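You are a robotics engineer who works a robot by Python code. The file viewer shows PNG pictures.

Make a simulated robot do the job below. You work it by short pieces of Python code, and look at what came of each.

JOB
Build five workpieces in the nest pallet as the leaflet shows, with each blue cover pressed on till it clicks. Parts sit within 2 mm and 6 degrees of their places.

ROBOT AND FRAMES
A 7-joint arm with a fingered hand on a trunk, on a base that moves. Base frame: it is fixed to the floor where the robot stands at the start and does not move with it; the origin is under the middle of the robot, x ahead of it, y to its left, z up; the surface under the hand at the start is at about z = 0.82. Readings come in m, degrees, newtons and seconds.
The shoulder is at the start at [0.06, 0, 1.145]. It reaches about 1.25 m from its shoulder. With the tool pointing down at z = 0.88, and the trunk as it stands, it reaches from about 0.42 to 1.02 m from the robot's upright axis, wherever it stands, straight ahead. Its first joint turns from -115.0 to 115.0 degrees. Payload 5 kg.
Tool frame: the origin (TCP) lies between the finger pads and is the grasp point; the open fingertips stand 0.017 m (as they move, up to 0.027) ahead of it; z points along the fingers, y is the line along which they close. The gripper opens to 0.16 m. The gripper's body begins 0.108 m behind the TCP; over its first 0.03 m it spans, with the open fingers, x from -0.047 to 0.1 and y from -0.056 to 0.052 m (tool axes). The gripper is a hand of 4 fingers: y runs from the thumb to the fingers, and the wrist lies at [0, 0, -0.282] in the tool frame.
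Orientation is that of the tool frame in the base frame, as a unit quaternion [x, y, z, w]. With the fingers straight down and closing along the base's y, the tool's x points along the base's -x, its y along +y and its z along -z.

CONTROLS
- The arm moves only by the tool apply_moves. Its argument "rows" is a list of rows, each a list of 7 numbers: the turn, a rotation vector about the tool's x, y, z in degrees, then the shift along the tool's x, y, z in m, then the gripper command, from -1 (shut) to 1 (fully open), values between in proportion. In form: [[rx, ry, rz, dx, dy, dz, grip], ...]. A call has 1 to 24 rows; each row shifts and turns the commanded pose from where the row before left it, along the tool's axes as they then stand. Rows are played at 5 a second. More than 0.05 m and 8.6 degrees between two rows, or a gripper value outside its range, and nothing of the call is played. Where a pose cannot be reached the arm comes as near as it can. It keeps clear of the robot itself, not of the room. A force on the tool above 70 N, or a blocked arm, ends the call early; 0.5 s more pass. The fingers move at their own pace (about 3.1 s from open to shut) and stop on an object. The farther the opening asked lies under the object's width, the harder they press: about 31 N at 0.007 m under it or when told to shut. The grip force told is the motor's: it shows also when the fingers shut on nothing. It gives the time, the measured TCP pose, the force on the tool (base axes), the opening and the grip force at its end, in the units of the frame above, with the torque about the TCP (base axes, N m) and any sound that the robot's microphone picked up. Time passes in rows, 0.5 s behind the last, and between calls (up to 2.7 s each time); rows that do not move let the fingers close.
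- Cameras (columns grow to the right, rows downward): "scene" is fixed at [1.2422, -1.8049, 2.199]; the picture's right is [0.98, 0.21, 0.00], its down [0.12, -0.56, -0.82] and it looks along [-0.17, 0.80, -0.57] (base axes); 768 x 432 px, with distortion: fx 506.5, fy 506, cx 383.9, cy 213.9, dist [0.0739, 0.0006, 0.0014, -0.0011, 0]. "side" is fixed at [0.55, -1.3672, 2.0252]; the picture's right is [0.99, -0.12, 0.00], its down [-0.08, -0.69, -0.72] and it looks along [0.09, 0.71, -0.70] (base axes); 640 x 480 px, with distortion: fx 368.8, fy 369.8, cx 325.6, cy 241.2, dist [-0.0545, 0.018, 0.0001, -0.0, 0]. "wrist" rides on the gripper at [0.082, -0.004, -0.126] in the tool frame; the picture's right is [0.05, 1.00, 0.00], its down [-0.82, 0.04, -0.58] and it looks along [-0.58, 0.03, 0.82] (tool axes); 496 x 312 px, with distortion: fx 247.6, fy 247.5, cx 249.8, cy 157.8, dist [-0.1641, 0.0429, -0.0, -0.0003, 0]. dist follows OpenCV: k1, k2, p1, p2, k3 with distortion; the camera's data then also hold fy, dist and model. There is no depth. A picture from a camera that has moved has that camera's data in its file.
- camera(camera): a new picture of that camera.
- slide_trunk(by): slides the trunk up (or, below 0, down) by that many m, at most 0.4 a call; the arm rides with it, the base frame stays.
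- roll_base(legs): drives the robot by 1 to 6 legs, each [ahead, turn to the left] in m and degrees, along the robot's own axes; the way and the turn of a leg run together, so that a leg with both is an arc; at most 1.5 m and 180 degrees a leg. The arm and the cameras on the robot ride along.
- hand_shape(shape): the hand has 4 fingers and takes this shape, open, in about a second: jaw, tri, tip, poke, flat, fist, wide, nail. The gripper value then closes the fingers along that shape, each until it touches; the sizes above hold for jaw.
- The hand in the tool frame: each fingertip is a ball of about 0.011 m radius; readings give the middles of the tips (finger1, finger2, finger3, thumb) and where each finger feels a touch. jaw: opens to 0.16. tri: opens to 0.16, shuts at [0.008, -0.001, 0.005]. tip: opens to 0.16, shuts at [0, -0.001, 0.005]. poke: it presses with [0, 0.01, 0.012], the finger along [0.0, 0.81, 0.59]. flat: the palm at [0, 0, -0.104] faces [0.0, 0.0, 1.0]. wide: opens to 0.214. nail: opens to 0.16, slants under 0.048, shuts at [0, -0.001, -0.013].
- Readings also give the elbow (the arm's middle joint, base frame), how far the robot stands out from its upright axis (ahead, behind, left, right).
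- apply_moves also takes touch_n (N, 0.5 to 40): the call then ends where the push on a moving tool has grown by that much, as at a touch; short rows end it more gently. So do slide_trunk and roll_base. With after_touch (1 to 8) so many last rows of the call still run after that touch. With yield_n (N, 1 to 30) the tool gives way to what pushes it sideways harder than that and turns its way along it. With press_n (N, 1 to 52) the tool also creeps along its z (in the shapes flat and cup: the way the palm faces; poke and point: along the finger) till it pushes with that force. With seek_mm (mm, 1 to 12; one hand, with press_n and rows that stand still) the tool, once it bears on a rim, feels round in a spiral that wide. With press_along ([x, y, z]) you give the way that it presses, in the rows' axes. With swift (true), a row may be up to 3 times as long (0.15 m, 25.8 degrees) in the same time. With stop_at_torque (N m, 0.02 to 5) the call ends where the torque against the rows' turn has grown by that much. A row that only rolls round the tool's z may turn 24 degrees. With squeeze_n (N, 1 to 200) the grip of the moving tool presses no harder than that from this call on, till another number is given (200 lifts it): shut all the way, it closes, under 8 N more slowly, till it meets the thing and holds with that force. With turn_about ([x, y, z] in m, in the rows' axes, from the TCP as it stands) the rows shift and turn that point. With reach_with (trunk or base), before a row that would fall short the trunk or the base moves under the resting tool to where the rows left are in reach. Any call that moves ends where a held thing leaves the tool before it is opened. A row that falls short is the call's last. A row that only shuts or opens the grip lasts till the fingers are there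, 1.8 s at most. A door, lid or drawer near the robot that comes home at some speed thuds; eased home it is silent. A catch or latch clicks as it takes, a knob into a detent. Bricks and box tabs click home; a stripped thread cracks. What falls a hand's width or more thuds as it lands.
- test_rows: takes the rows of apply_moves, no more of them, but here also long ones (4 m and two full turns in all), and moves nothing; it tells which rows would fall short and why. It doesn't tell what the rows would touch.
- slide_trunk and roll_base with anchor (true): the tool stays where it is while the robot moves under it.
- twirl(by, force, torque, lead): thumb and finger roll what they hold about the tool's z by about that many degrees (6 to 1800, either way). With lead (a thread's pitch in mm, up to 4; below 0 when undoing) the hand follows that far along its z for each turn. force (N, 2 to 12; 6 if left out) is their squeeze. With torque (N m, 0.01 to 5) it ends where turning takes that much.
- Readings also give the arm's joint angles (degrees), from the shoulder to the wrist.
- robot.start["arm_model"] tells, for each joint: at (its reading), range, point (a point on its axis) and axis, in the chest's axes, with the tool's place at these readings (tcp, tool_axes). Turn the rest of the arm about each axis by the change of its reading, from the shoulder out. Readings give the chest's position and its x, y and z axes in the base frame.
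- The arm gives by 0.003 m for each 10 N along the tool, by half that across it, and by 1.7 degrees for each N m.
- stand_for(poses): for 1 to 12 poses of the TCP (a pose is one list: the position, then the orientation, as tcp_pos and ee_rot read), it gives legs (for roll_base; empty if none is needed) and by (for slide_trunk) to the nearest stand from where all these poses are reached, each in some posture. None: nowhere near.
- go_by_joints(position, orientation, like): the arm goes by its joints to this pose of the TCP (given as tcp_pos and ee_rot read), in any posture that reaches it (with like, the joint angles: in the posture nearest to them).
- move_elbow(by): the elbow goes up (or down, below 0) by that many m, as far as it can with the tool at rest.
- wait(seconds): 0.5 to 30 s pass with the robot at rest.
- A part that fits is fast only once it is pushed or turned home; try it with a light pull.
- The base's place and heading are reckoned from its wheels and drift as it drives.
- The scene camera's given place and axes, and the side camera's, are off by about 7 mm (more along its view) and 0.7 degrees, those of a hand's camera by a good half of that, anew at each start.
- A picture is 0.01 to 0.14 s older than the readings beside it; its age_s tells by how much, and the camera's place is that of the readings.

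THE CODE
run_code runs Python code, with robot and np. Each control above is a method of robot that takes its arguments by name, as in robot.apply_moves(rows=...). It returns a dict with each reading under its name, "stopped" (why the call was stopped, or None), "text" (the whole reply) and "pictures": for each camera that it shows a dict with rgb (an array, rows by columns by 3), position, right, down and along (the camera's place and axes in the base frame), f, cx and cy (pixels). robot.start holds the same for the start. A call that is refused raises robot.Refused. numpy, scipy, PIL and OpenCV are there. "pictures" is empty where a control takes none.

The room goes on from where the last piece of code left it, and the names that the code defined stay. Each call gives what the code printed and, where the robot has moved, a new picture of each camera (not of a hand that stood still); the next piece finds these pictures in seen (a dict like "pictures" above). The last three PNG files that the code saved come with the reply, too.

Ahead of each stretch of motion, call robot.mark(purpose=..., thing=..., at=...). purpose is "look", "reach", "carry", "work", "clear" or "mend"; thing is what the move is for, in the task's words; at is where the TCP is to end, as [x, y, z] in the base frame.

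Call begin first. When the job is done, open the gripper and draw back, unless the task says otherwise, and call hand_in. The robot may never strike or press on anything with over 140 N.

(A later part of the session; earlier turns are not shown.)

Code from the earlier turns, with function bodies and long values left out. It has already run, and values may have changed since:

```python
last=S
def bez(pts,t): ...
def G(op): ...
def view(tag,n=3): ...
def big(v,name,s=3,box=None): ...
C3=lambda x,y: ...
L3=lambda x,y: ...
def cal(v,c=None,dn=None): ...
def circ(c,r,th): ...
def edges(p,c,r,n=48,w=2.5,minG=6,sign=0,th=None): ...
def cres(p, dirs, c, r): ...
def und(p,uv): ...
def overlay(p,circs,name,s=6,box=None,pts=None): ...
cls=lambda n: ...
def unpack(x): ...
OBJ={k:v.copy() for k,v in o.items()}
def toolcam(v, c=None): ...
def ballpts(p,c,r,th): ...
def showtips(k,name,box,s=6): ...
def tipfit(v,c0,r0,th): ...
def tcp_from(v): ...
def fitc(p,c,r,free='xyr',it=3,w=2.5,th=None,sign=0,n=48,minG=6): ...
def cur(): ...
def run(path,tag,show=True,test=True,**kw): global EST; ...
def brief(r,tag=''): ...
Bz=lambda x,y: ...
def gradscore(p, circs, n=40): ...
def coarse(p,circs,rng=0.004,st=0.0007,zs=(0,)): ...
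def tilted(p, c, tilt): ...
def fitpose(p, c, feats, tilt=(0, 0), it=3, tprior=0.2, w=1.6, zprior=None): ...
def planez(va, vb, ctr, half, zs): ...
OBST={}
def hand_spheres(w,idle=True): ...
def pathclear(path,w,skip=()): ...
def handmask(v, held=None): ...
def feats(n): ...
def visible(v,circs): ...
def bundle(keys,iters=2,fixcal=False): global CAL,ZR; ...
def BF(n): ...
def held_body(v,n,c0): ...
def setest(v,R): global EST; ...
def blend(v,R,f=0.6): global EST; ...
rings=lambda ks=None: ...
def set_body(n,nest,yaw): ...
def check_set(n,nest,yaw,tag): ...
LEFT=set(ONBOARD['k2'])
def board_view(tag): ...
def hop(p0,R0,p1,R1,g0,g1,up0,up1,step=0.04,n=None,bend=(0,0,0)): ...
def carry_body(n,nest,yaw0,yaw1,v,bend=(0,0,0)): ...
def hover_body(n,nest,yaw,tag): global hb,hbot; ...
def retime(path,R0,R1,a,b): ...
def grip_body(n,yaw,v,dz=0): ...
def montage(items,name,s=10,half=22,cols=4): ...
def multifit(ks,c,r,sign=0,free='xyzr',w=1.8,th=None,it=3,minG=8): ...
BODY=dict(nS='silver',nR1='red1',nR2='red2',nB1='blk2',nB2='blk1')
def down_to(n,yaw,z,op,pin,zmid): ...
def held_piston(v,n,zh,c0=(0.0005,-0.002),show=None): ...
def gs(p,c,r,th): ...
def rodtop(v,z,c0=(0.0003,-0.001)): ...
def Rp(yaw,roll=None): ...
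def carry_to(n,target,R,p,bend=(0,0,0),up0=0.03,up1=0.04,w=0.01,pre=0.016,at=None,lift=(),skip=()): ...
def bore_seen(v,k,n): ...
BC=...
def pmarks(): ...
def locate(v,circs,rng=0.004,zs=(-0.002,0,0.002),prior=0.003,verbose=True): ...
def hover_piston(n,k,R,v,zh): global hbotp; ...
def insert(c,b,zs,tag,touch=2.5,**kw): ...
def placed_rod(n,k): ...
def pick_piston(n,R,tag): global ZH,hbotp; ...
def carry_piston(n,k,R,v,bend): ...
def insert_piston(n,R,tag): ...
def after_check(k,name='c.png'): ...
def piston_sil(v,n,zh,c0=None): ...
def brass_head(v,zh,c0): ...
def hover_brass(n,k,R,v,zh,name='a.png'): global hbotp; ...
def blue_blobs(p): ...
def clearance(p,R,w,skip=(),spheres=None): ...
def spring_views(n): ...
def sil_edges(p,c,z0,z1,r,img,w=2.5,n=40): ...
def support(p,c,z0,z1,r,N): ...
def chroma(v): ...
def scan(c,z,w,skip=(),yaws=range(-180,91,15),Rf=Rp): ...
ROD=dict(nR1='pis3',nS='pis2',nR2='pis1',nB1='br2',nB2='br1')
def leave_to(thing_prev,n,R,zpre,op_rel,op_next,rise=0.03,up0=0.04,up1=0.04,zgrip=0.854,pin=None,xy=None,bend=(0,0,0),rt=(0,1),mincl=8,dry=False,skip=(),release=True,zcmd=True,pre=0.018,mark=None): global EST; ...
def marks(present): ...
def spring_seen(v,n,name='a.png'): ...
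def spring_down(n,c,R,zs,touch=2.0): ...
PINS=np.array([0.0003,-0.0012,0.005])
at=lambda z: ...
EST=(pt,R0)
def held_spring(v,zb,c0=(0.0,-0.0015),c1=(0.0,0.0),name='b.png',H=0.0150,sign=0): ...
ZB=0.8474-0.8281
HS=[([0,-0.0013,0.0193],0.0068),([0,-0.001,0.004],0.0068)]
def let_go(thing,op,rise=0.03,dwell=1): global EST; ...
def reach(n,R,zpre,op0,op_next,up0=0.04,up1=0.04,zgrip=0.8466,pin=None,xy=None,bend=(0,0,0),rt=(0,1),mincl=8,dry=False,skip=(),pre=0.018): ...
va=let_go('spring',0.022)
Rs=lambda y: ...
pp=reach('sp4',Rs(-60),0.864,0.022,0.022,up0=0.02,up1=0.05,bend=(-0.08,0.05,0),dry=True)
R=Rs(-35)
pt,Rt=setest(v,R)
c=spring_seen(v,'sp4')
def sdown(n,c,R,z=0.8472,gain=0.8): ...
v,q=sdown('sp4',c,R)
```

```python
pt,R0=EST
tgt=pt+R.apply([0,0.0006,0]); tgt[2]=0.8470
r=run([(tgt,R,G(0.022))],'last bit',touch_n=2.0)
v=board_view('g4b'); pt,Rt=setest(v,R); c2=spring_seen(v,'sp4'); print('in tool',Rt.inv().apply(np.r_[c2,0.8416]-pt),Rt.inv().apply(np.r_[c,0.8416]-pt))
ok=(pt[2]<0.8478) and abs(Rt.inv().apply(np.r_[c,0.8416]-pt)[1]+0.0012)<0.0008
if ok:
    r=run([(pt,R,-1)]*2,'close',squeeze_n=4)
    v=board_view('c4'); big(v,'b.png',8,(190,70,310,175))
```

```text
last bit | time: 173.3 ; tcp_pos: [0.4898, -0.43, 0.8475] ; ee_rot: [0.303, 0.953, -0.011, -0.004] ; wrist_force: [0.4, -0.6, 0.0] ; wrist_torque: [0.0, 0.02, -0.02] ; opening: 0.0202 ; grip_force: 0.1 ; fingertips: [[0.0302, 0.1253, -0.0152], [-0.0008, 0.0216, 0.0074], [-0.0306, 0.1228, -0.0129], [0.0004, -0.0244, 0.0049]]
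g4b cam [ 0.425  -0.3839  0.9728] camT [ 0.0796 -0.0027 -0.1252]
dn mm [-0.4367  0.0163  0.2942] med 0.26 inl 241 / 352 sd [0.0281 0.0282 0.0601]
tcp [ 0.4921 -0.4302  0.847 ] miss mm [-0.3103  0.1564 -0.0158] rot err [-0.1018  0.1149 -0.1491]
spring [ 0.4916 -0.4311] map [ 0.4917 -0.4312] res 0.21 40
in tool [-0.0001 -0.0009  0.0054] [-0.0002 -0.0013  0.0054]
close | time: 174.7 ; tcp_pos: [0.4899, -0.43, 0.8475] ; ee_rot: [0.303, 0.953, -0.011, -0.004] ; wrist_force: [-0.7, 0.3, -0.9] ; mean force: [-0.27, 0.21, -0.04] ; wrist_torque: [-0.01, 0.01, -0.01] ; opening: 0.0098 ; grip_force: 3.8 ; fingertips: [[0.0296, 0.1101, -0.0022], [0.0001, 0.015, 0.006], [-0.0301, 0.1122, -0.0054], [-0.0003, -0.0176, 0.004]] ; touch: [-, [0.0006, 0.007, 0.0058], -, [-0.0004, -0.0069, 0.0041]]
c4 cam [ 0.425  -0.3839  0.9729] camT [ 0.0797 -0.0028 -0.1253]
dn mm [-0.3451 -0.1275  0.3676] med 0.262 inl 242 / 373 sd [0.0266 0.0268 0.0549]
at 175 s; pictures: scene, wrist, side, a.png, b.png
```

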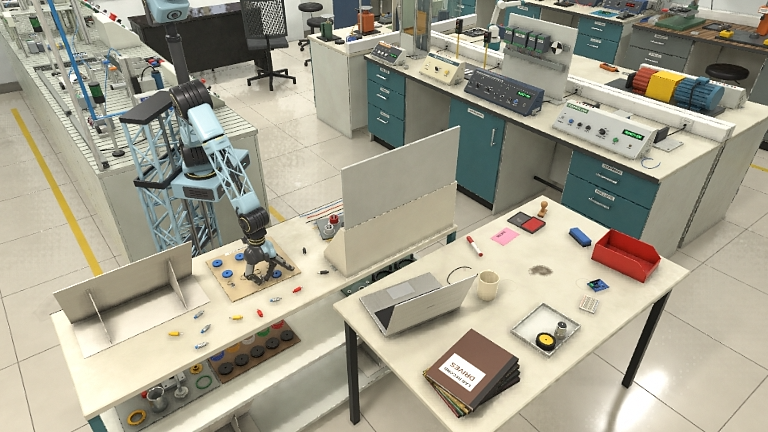

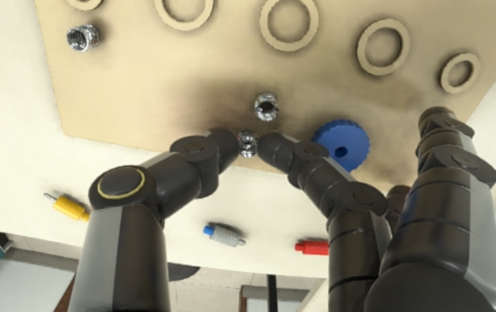

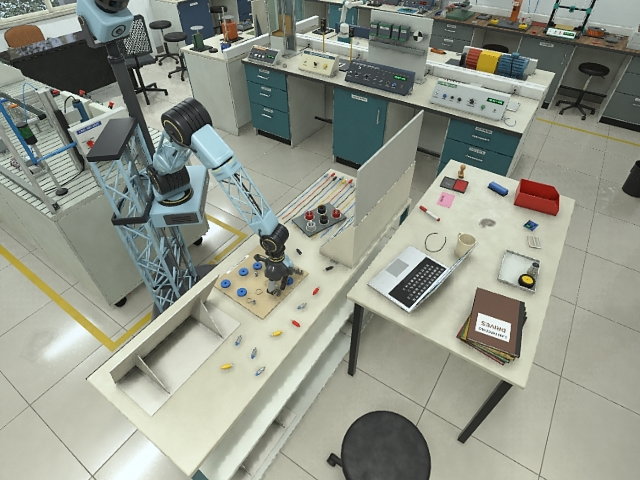

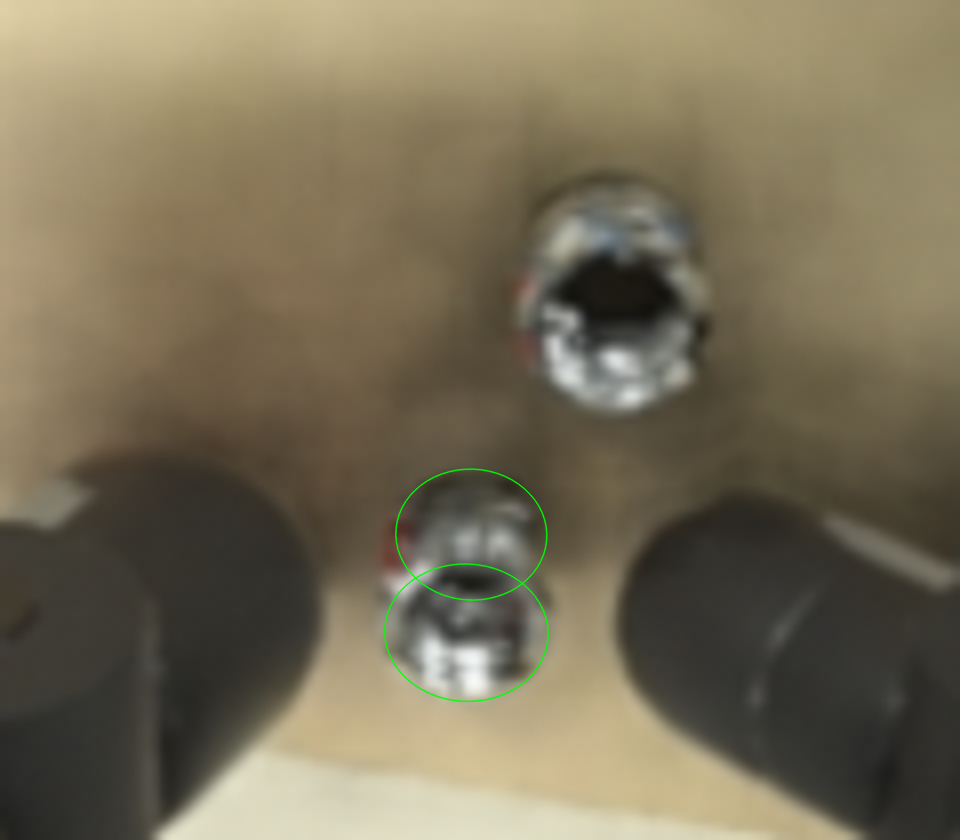

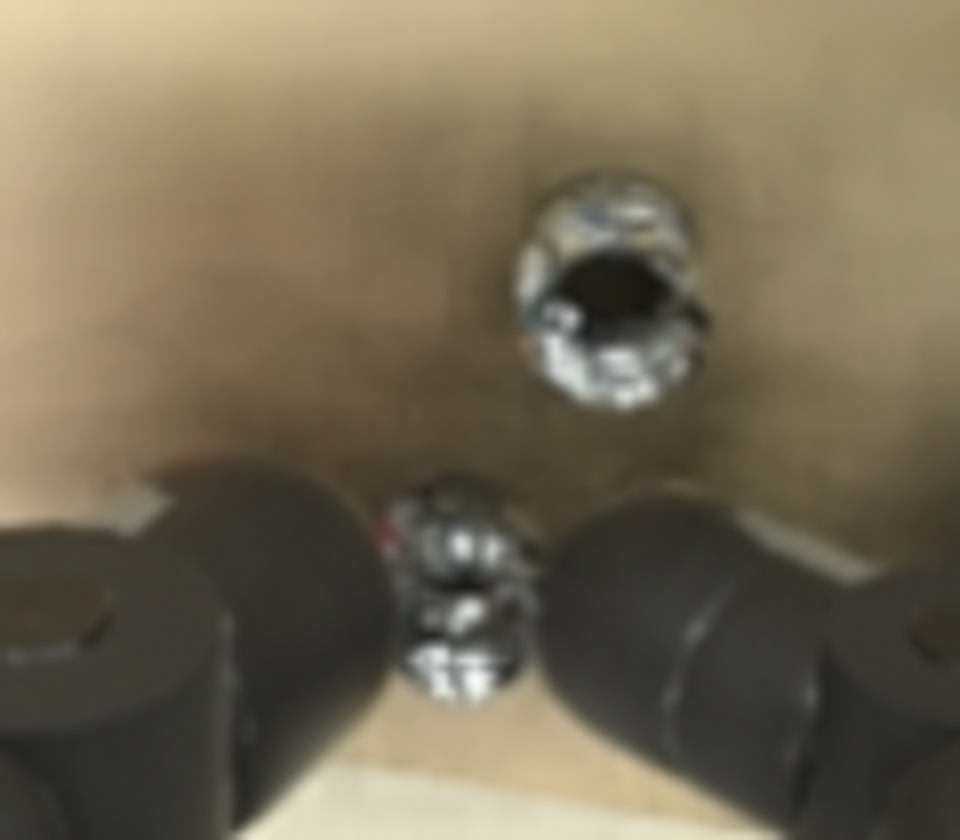

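```python
def slift(n,at):
    global ZB
    pt,R0=EST; ZB=pt[2]-0.8281
    robot.mark(purpose='carry',thing='spring',at=list(map(float,at)))
    r=run([(pt+[0,0,d],R0,-1) for d in (0.004,0.012,0.022,0.035)],'lift '+n)
    LEFT.discard(n)
    v=view('t'+n); v['held']=HS; locate(v,visible(v,marks(LEFT))); blend(v,R0)
    out=held_spring(v,ZB,c0=(0,-0.0015),c1=(0,-0.001)); big(v,'a.png',6,(170,70,330,190)); return out
sb,st,ax=slift('sp4',[*BC['nB2'],0.885])
```

```text
lift sp4 | time: 176.0 ; tcp_pos: [0.4911, -0.4312, 0.8821] ; ee_rot: [0.303, 0.953, -0.011, -0.004] ; wrist_force: [-0.5, -1.2, -0.1] ; wrist_torque: [-0.01, -0.03, 0.01] ; opening: 0.0098 ; grip_force: 4.2 ; fingertips: [[0.0298, 0.1058, -0.0022], [0.0001, 0.015, 0.006], [-0.03, 0.1099, -0.0035], [-0.0003, -0.0176, 0.004]] ; touch: [-, [-0.001, 0.0074, 0.0063], -, [0.0006, -0.0067, 0.0045]]
tsp4 cam [ 0.4245 -0.3835  1.0075] camT [ 0.082  -0.0025 -0.1253]
dn mm [-0.0661 -0.7101  0.4598] med 0.215 inl 354 / 469 sd [0.0265 0.0219 0.0618]
bottom (array([-0.0007, -0.0013,  0.0184]), 0.0066, 0.05935125862207022, 25) top (array([ 0.0003, -0.0014,  0.0034]), 0.0066, 0.4460843062797065, 20) lean deg [-3.8066  0.3937]
at 176 s; pictures: scene, wrist, side, b.png, a.png
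```

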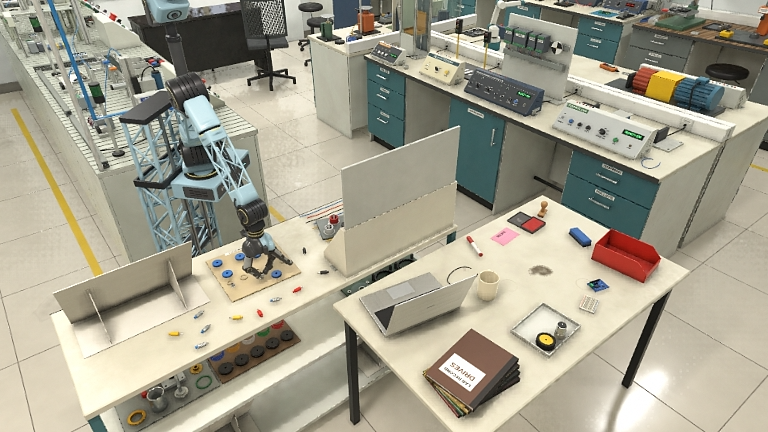

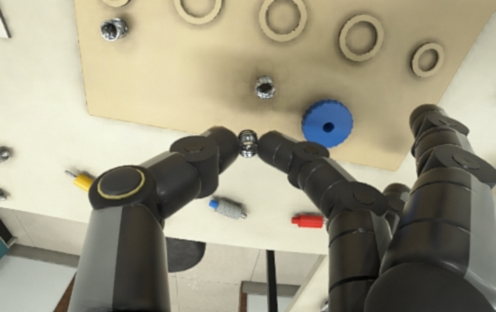

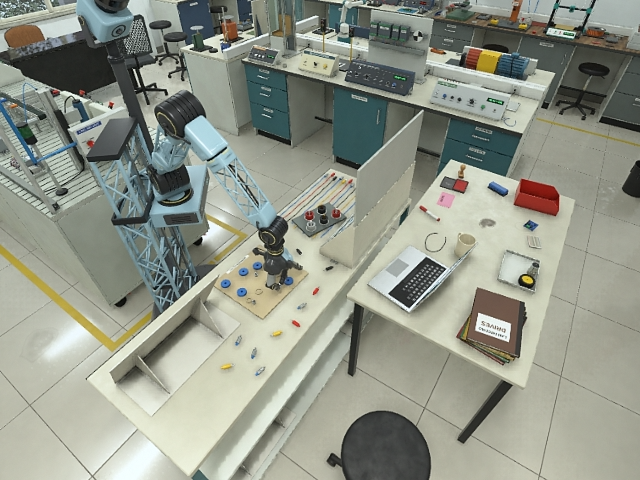

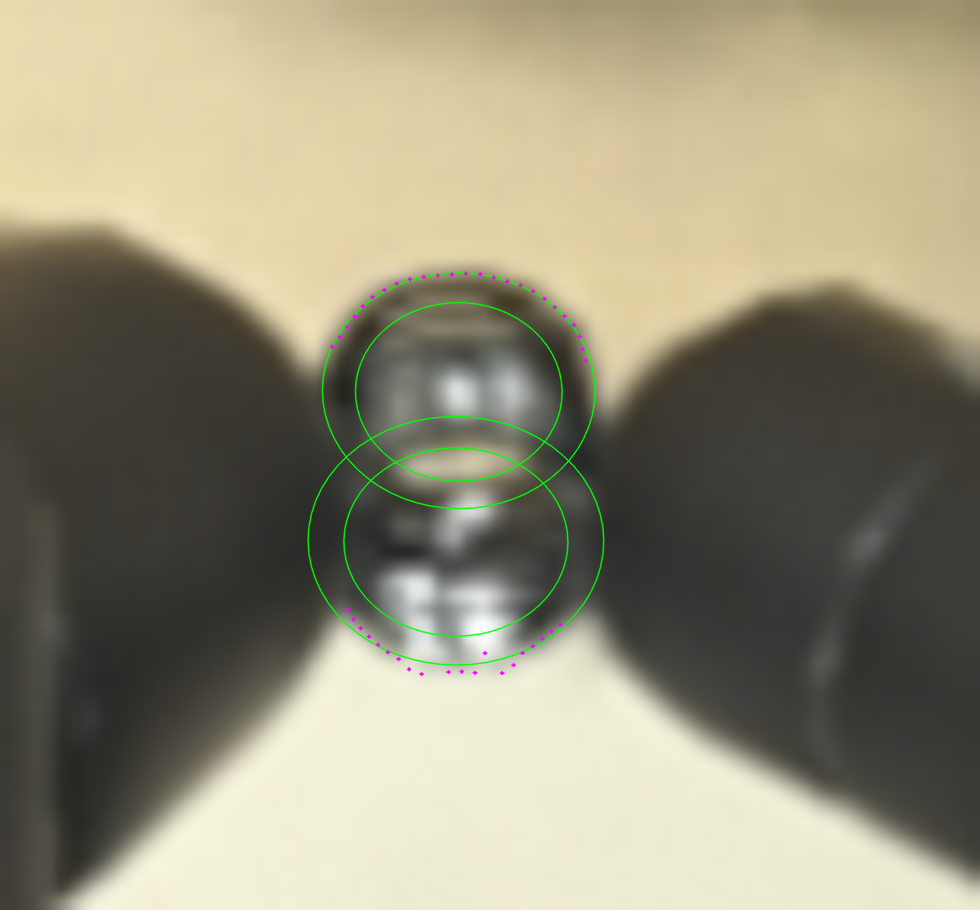

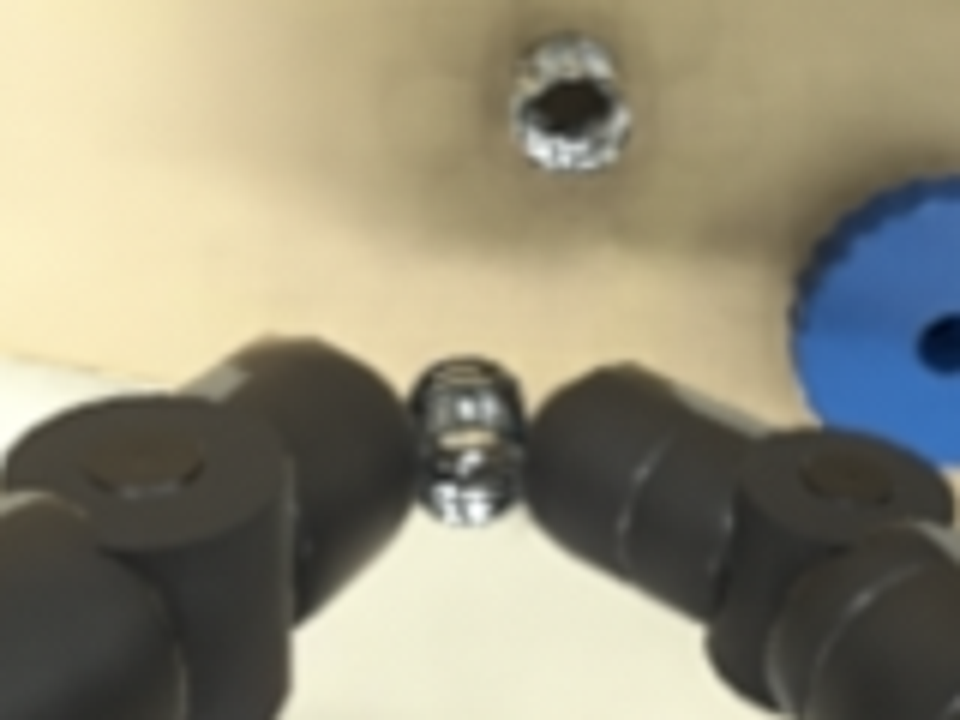

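```python
def scarry(n,k,R,SB,bend,up0=0.06,up1=0.025,gap=0.0045):
    p=np.r_[BC[k],0.8845+gap]-R.apply(SB)
    print('place clearance',clearance(np.r_[p[:2],0.885],R,0.013,(n,ROD[k],BODY[k])))
    r=carry_to(n,k,R,p,bend=bend,up0=up0,up1=up1,w=0.013,pre=0.014,at=[*p[:2],0.885])
    return slook(k,R,SB,'h'+n)
def slook(k,R,SB,tag):
    v=view(tag); v['held']=HS
    locate(v,visible(v,pmarks())); pt,Rt=setest(v,R); b=pt+Rt.apply(SB); print('spring bottom world',b,'off mm',(b[:2]-BC[k])*1e3)
    overlay(cal(v),[([*BC[k],0.8845],0.0036),([*BC[k],0.864],0.0199),(b,0.0066)],'a.png',10,(205,70,300,175))
    return v,b
SB=np.array([-0.0003,-0.0013,ZB])
v,b=scarry('sp4','nB2',R,SB,bend=(-0.05,0.03,0))
```

```text
place clearance (np.float64(0.028309146677201635), 'red2')
16 ['0.908', '0.919', '0.926', '0.931', '0.935', '0.937', '0.939', '0.940', '0.940', '0.940', '0.939', '0.937', '0.934', '0.922', '0.912', '0.908'] ['48', '62', '63', '63', '75', '69', '51', '42', '45', '38', '37', '44', '35', '23', '14', '10']
carry sp4 | time: 179.7 ; tcp_pos: [0.7182, 0.0471, 0.9081] ; ee_rot: [0.3, 0.954, -0.01, -0.006] ; wrist_force: [0.7, -0.9, 0.3] ; wrist_torque: [-0.01, 0.03, -0.02] ; opening: 0.0097 ; grip_force: 3.8 ; fingertips: [[0.03, 0.1058, -0.0003], [0.0001, 0.015, 0.006], [-0.03, 0.1099, -0.0035], [-0.0003, -0.0176, 0.004]] ; touch: [-, [0.0, 0.007, 0.0054], -, [0.0, -0.0069, 0.0048]]
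hsp4 cam [0.6511 0.0932 1.0347] camT [ 0.0821 -0.0035 -0.1261]
dn mm [ 0.8361 -1.1721  0.0358] med 0.169 inl 260 / 329 sd [0.029  0.0506 0.0758]
tcp [0.7194 0.047  0.9081] miss mm [-0.1013  0.9113  0.2687] rot err [0.2134 0.3289 0.3321]
spring bottom world [0.7186 0.0455 0.8893] off mm [-0.2007  0.977 ]
at 180 s; pictures: scene, wrist, side, a.png
```

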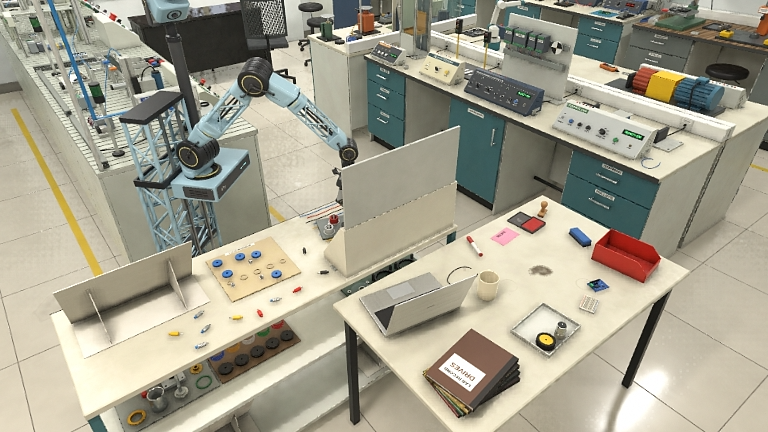

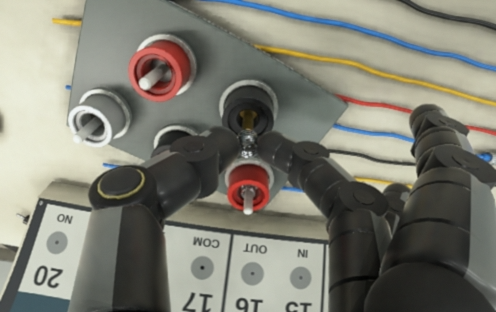

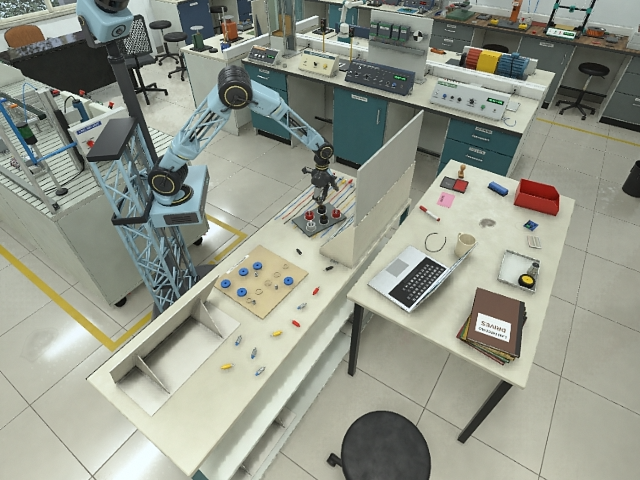

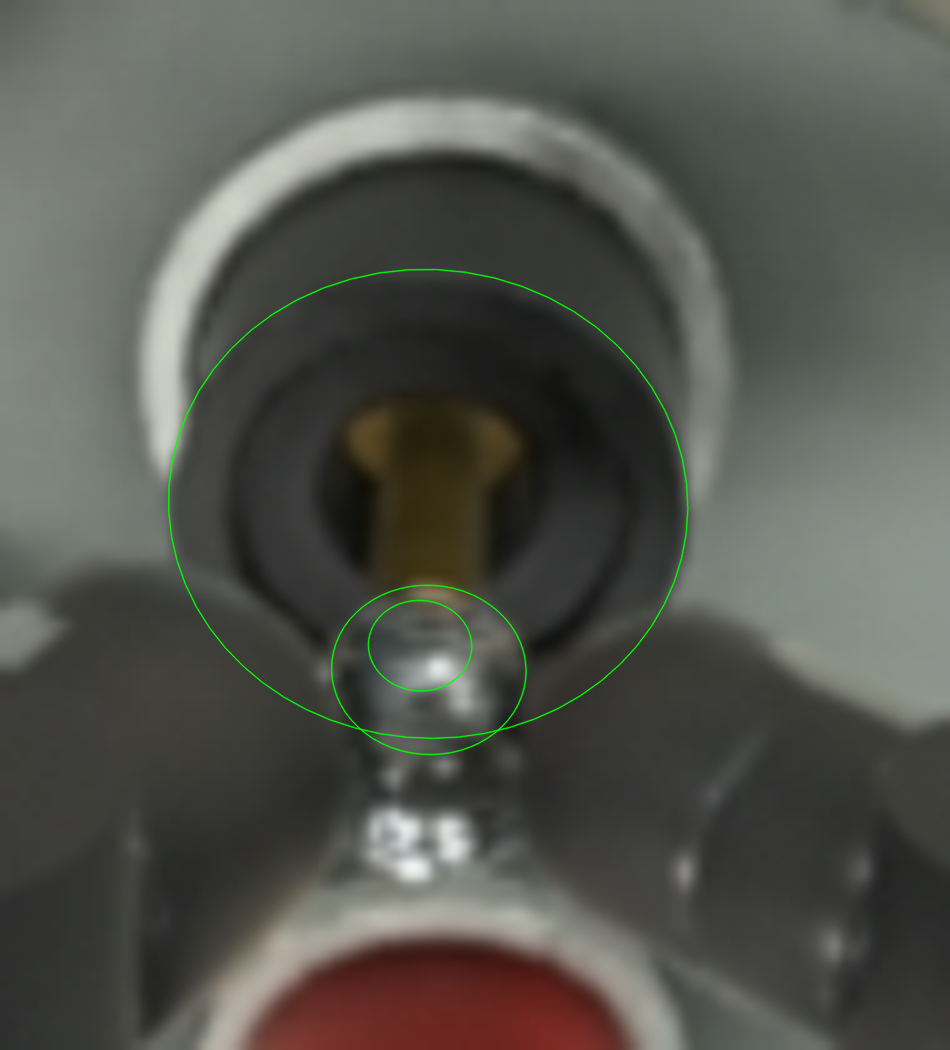

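```python
def sthread(n,k,c,b,R,SB,gain=0.7):
    zs=[z for z in [0.8870,0.8850,0.8825,0.879,0.874,0.869,0.8668] if z<b[2]-0.0004]
    r=insert(b[:2]+gain*(c-b[:2]),b,zs,'thread '+n,touch=2.0)
    v,b=slook(k,R,SB,'i'+n); return r,v,b
r,v,b=sthread('sp4','nB2',BC['nB2']+R.apply([0,0.0004,0])[:2],b,R,SB)
```

```text
thread sp4 | time: 181.5 ; tcp_pos: [0.7182, 0.047, 0.8851] ; ee_rot: [0.3, 0.954, -0.01, -0.006] ; wrist_force: [0.4, 0.1, -0.1] ; wrist_torque: [0.03, 0.0, 0.01] ; opening: 0.0097 ; grip_force: 3.6 ; fingertips: [[0.03, 0.1058, -0.0003], [0.0001, 0.015, 0.006], [-0.03, 0.1099, -0.0035], [-0.0003, -0.0176, 0.004]] ; touch: [-, [0.0002, 0.0071, 0.0069], -, [-0.0003, -0.007, 0.0037]]
isp4 cam [0.651  0.0915 1.0123] camT [ 0.0813 -0.0048 -0.1267]
dn mm [1.6051 0.0137 0.0341] med 0.218 inl 237 / 319 sd [0.0259 0.0463 0.0607]
tcp [0.7201 0.0464 0.8857] miss mm [ 0.3551 -0.1349  0.0857] rot err [0.2058 0.317  0.2825]
spring bottom world [0.7193 0.0449 0.8669] off mm [0.4581 0.3857]
at 182 s; pictures: scene, wrist, side, a.png
```

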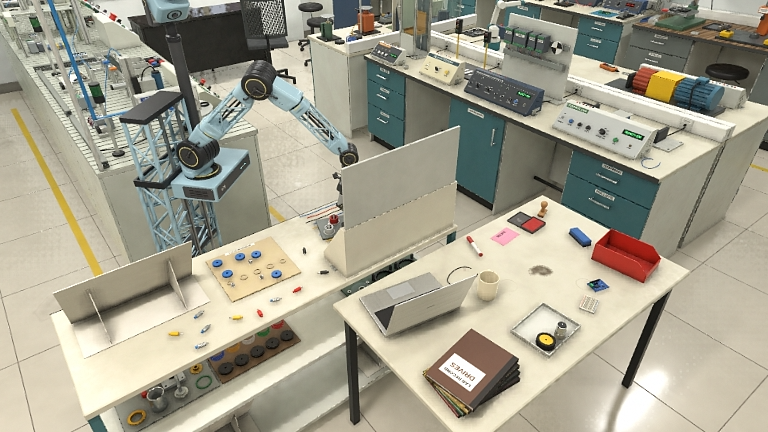

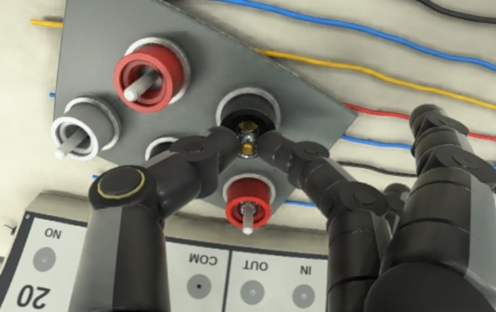

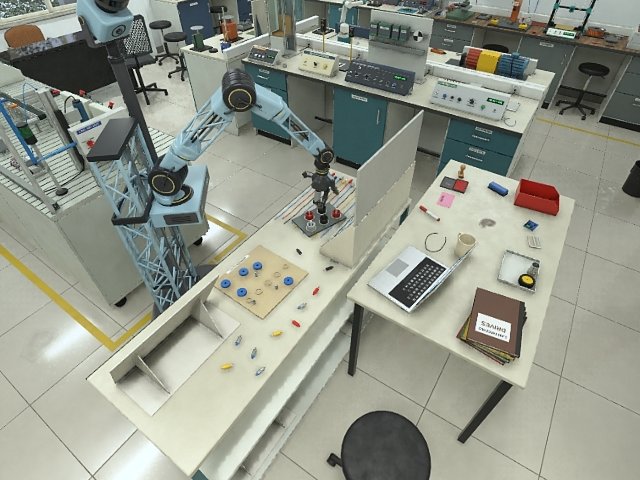

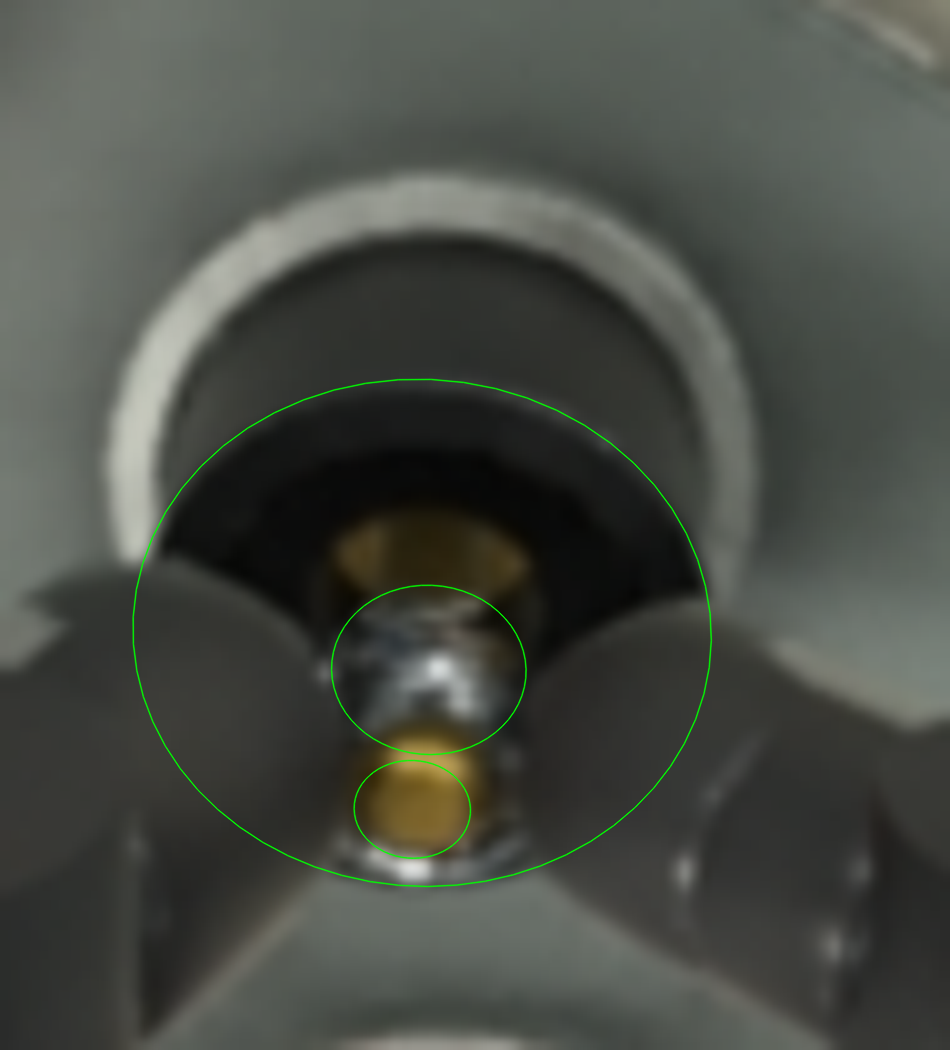

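```python
va=let_go('spring',0.022); OBST.pop('sp4')
def sshow(va,k):
    print(fitc(cal(va),[*BC[k],0.8840],0.0036,free='xy',w=2,n=24,minG=4)[:4])
    w=dict(cal(va)); w['rgb']=np.uint8(np.clip((va['rgbf']/255)**0.6*255,0,255))
    overlay(w,[([*BC[k],0.8615],0.0066)],'a.png',10,(205,70,300,165)); overlay(w,[],'b.png',10,(205,70,300,165))
sshow(va,'nB2')
```

```text
release | time: 183.5 ; tcp_pos: [0.7178, 0.049, 0.9136] ; ee_rot: [0.299, 0.954, -0.008, -0.006] ; wrist_force: [1.1, 0.1, 0.5] ; wrist_torque: [0.03, 0.01, 0.03] ; opening: 0.0213 ; grip_force: 0.1 ; fingertips: [[0.0306, 0.1225, -0.0129], [0.0001, 0.022, 0.007], [-0.0302, 0.1244, -0.014], [0.0003, -0.024, 0.0032]]
after77 cam [0.6521 0.0928 1.0409] camT [ 0.0798 -0.0039 -0.1267]
dn mm [ 0.2816 -0.2433 -0.0097] med 0.197 inl 307 / 394 sd [0.0274 0.0452 0.0736]
(array([0.7183, 0.0445, 0.884 ]), 0.0036, 0.4192371732238097, 24)
at 183 s; pictures: scene, wrist, side, a.png, b.png
```

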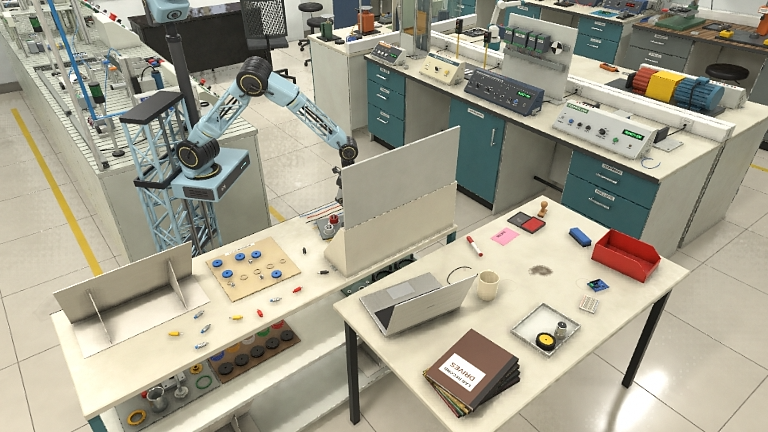

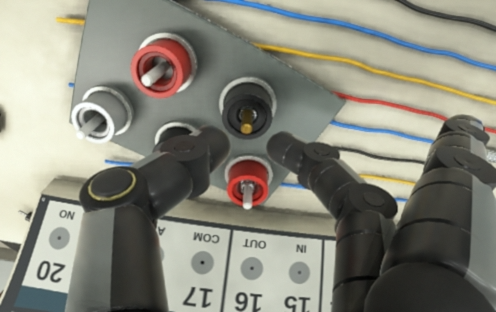

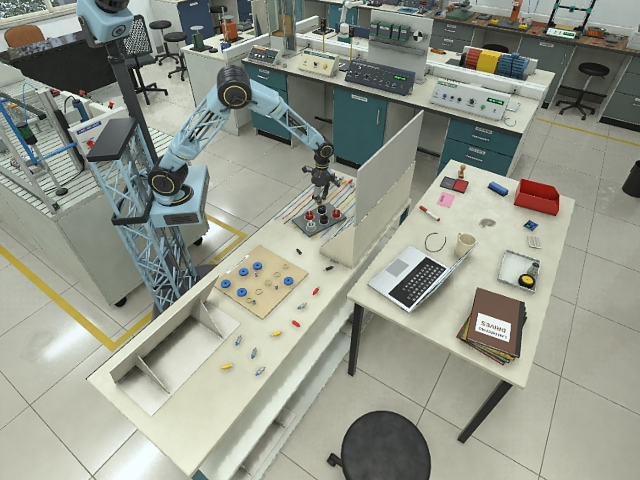

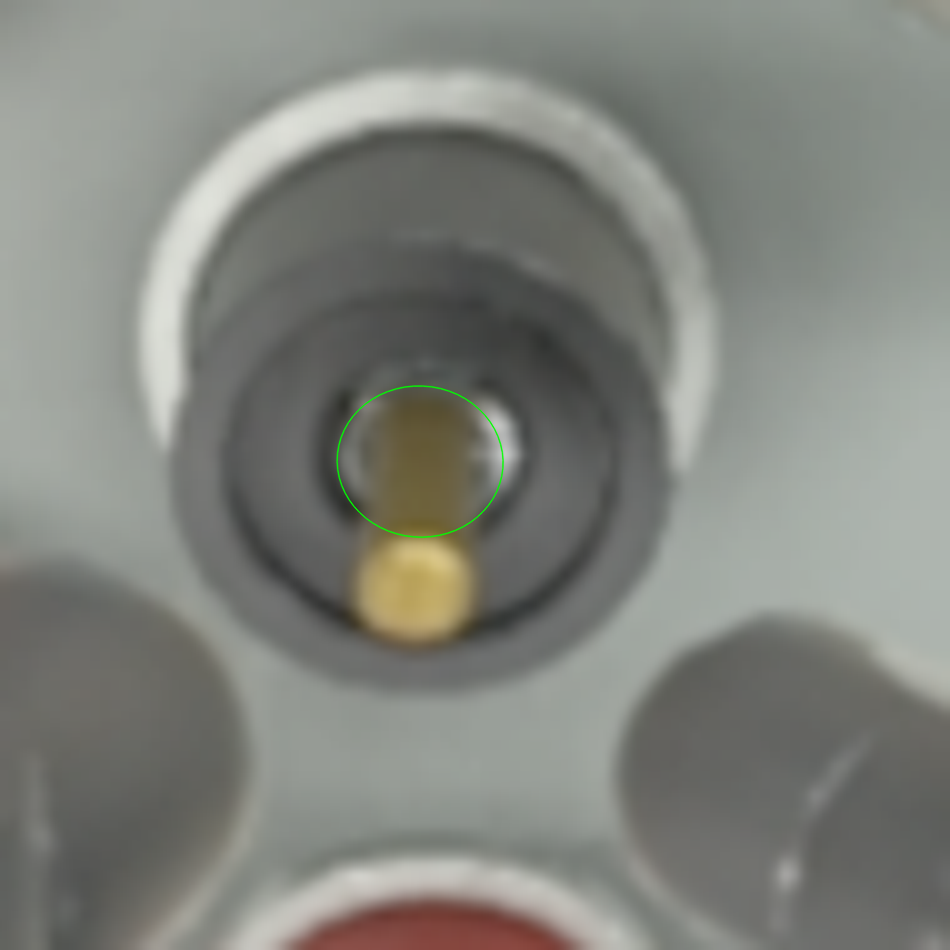

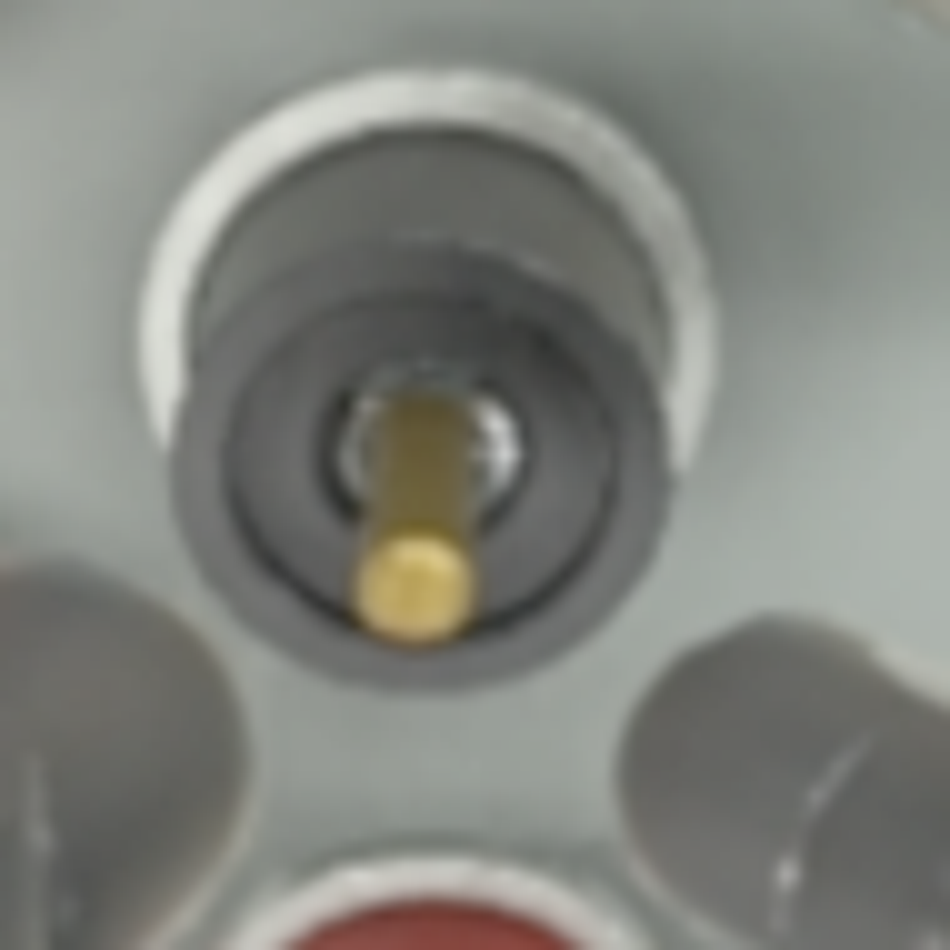

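```python
print(scan(OBJ['sp3'],0.8466,0.022,('sp3',),yaws=range(-70,11,5),Rf=Rs))
for k in ['nB1','nR2','nS']: print(k,scan(BC[k],0.885,0.022,(ROD[k],BODY[k]),yaws=range(-70,11,10),Rf=Rs))
blend(va,R); R=Rs(-50)
r=reach('sp3',R,0.864,0.022,0.022,up0=0.025,up1=0.05,bend=(-0.05,0.02,0))
v=board_view('p3'); pt,Rt=setest(v,R); c=spring_seen(v,'sp3'); print('in tool',Rt.inv().apply(np.r_[c,0.8416]-pt))
```

```text
-70:5cov5 -65:5cov5 -60:5cov5 -55:5cov5 -50:6cov5 -45:6cov5 -40:4collarbr2 -35:4collarbr2 -30:2collarpis3 -25:0collarpis3 -20:-0collarpis3 -15:1collarpis3 -10:4collarpis3 -5:4collarbr2 0:4collarbr2 5:3collarpis3 10:0collarpis3
nB1 -70:4red1 -60:9 -50:4red1 -40:1pis3 -30:5blk1 -20:-0br1 -10:3blk1 0:8 10:3blk1
nR2 -70:4blk1 -60:9 -50:4blk1 -40:1br1 -30:5blk1 -20:13 -10:23 0:22 10:23
nS -70:4blk2 -60:9 -50:4blk2 -40:1br2 -30:5red2 -20:-0pis1 -10:3red2 0:8 10:3red2
16 ['26', '40', '32', '31', '36', '37', '42', '58', '74', '63', '58', '67', '54', '34', '22', '18']
above sp3 | time: 186.9 ; tcp_pos: [0.4727, -0.4079, 0.8724] ; ee_rot: [0.422, 0.907, -0.011, -0.005] ; wrist_force: [0.7, -0.3, -0.3] ; wrist_torque: [0.02, 0.02, 0.03] ; opening: 0.0212 ; grip_force: 0.1 ; fingertips: [[0.0301, 0.1212, -0.0119], [0.0001, 0.022, 0.007], [-0.0302, 0.1244, -0.014], [0.0003, -0.024, 0.0032]]
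p3 cam [ 0.4202 -0.346   0.9989] camT [ 0.0811 -0.0033 -0.1265]
dn mm [ 1.4798 -0.2795 -2.0918] med 0.223 inl 461 / 629 sd [0.0174 0.019  0.0432]
tcp [ 0.4752 -0.4085  0.8708] miss mm [-1.5047 -0.831   1.8003] rot err [-0.1768  0.1812  0.1163]
spring [ 0.4755 -0.4083] map [ 0.4755 -0.4083] res 0.39 40
in tool [-0.      0.0012  0.0292]
at 187 s; pictures: scene, wrist, side, a.png
```

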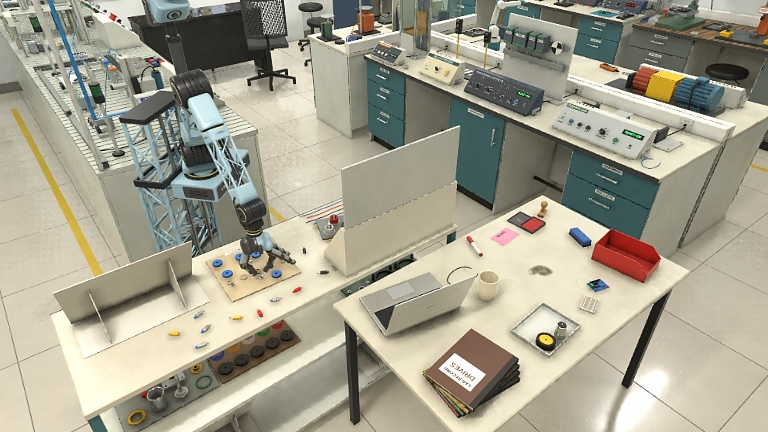

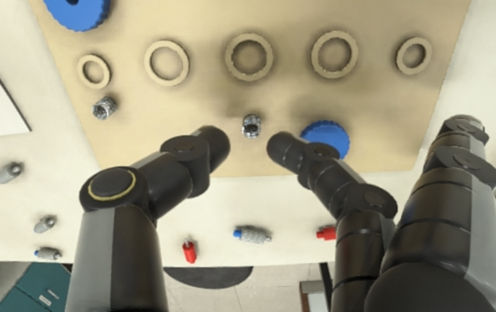

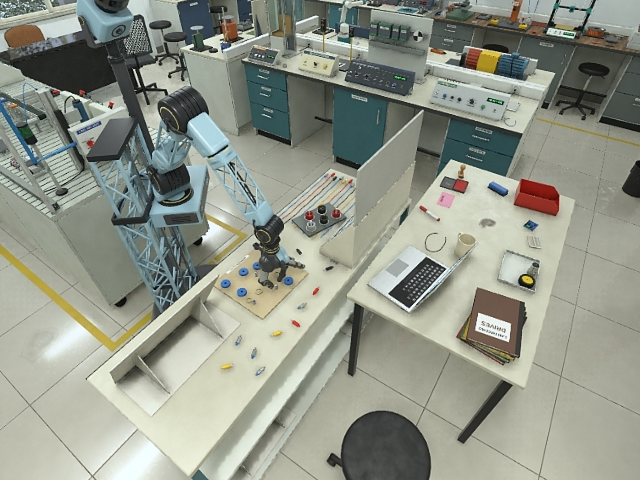

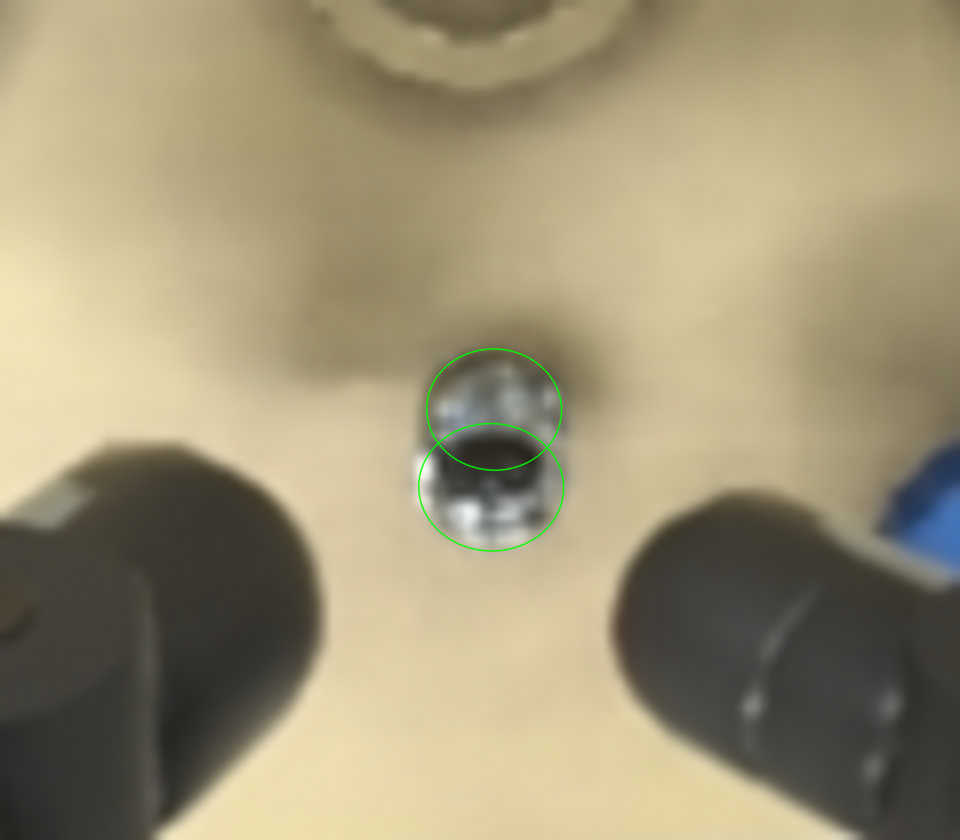

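```python
def sgrip(n,c,R,z=0.8470,gain=0.9):
    v,q=sdown(n,c,R,z=z,gain=gain); pt=EST[0]
    if last['stopped']: print('STOP',last['stopped'])
    e=PINS-R.inv().apply(np.r_[c,pt[2]-0.005]-pt)
    print('err mm',e*1e3,'z',pt[2])
    if pt[2]>0.8477 or abs(e[1])>0.0008 or abs(e[0])>0.0009:
        tgt=pt-0.85*R.apply([e[0],e[1],0]); tgt[2]=min(pt[2],0.8471)
        run([(tgt,R,G(0.022))],'last bit',touch_n=2.0)
        v=board_view('g2'+n); pt,Rt=setest(v,R); spring_seen(v,n)
        e=PINS-R.inv().apply(np.r_[c,pt[2]-0.005]-pt); print('err mm',e*1e3,'z',pt[2])
    if pt[2]<=0.8478 and abs(e[1])<=0.0009 and abs(e[0])<=0.001:
        run([(pt,R,-1)]*2,'close',squeeze_n=4)
        v=view('c'+n); big(v,'b.png',8,(190,70,310,175)); return True
    return False
print(sgrip('sp3',c,R))
```

```text
down sp3 | time: 188.4 ; tcp_pos: [0.4761, -0.406, 0.8478] ; ee_rot: [0.422, 0.907, -0.012, -0.004] ; wrist_force: [0.1, -0.4, 0.6] ; wrist_torque: [0.01, 0.02, -0.01] ; opening: 0.0212 ; grip_force: 0.0 ; fingertips: [[0.0301, 0.1212, -0.0119], [0.0001, 0.022, 0.007], [-0.0302, 0.1244, -0.014], [0.0003, -0.024, 0.0032]]
gsp3 cam [ 0.4219 -0.3434  0.9738] camT [ 0.0824 -0.0043 -0.1262]
dn mm [ 1.2217 -0.2855 -1.111 ] med 0.251 inl 407 / 579 sd [0.0181 0.0193 0.0355]
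tcp [ 0.4767 -0.4063  0.8469] miss mm [ 0.1535  1.4728 -0.0978] rot err [-0.345   0.1408  0.137 ]
spring [ 0.4759 -0.4082] map [ 0.4755 -0.4083] res 0.36 40
in tool [-0.0009 -0.0018  0.0053] map in tool [-0.0007 -0.0021  0.0053]
err mm [ 1.0639  0.8892 -0.0449] z 0.8468759526862123
last bit | time: 189.1 ; tcp_pos: [0.4752, -0.4079, 0.8475] ; ee_rot: [0.422, 0.907, -0.012, -0.004] ; wrist_force: [0.5, -0.4, 0.1] ; wrist_torque: [0.01, 0.02, 0.03] ; opening: 0.0212 ; grip_force: 0.1 ; fingertips: [[0.0301, 0.1212, -0.0119], [0.0001, 0.022, 0.007], [-0.0302, 0.1244, -0.014], [0.0003, -0.024, 0.0032]]
g2sp3 cam [ 0.4231 -0.3452  0.9733] camT [ 0.0812 -0.0026 -0.126 ]
dn mm [ 0.4439 -1.4481 -0.5862] med 0.267 inl 385 / 538 sd [0.0181 0.0203 0.038 ]
tcp [ 0.4772 -0.4088  0.8467] miss mm [ 0.4681 -1.3243 -0.1823] rot err [-0.1449  0.1291  0.1586]
spring [ 0.4754 -0.4085] map [ 0.4755 -0.4083] res 0.28 40
err mm [-1.1557 -0.3589 -0.0187] z 0.8466936507004728
False
at 189 s; pictures: scene, wrist, side, a.png
```

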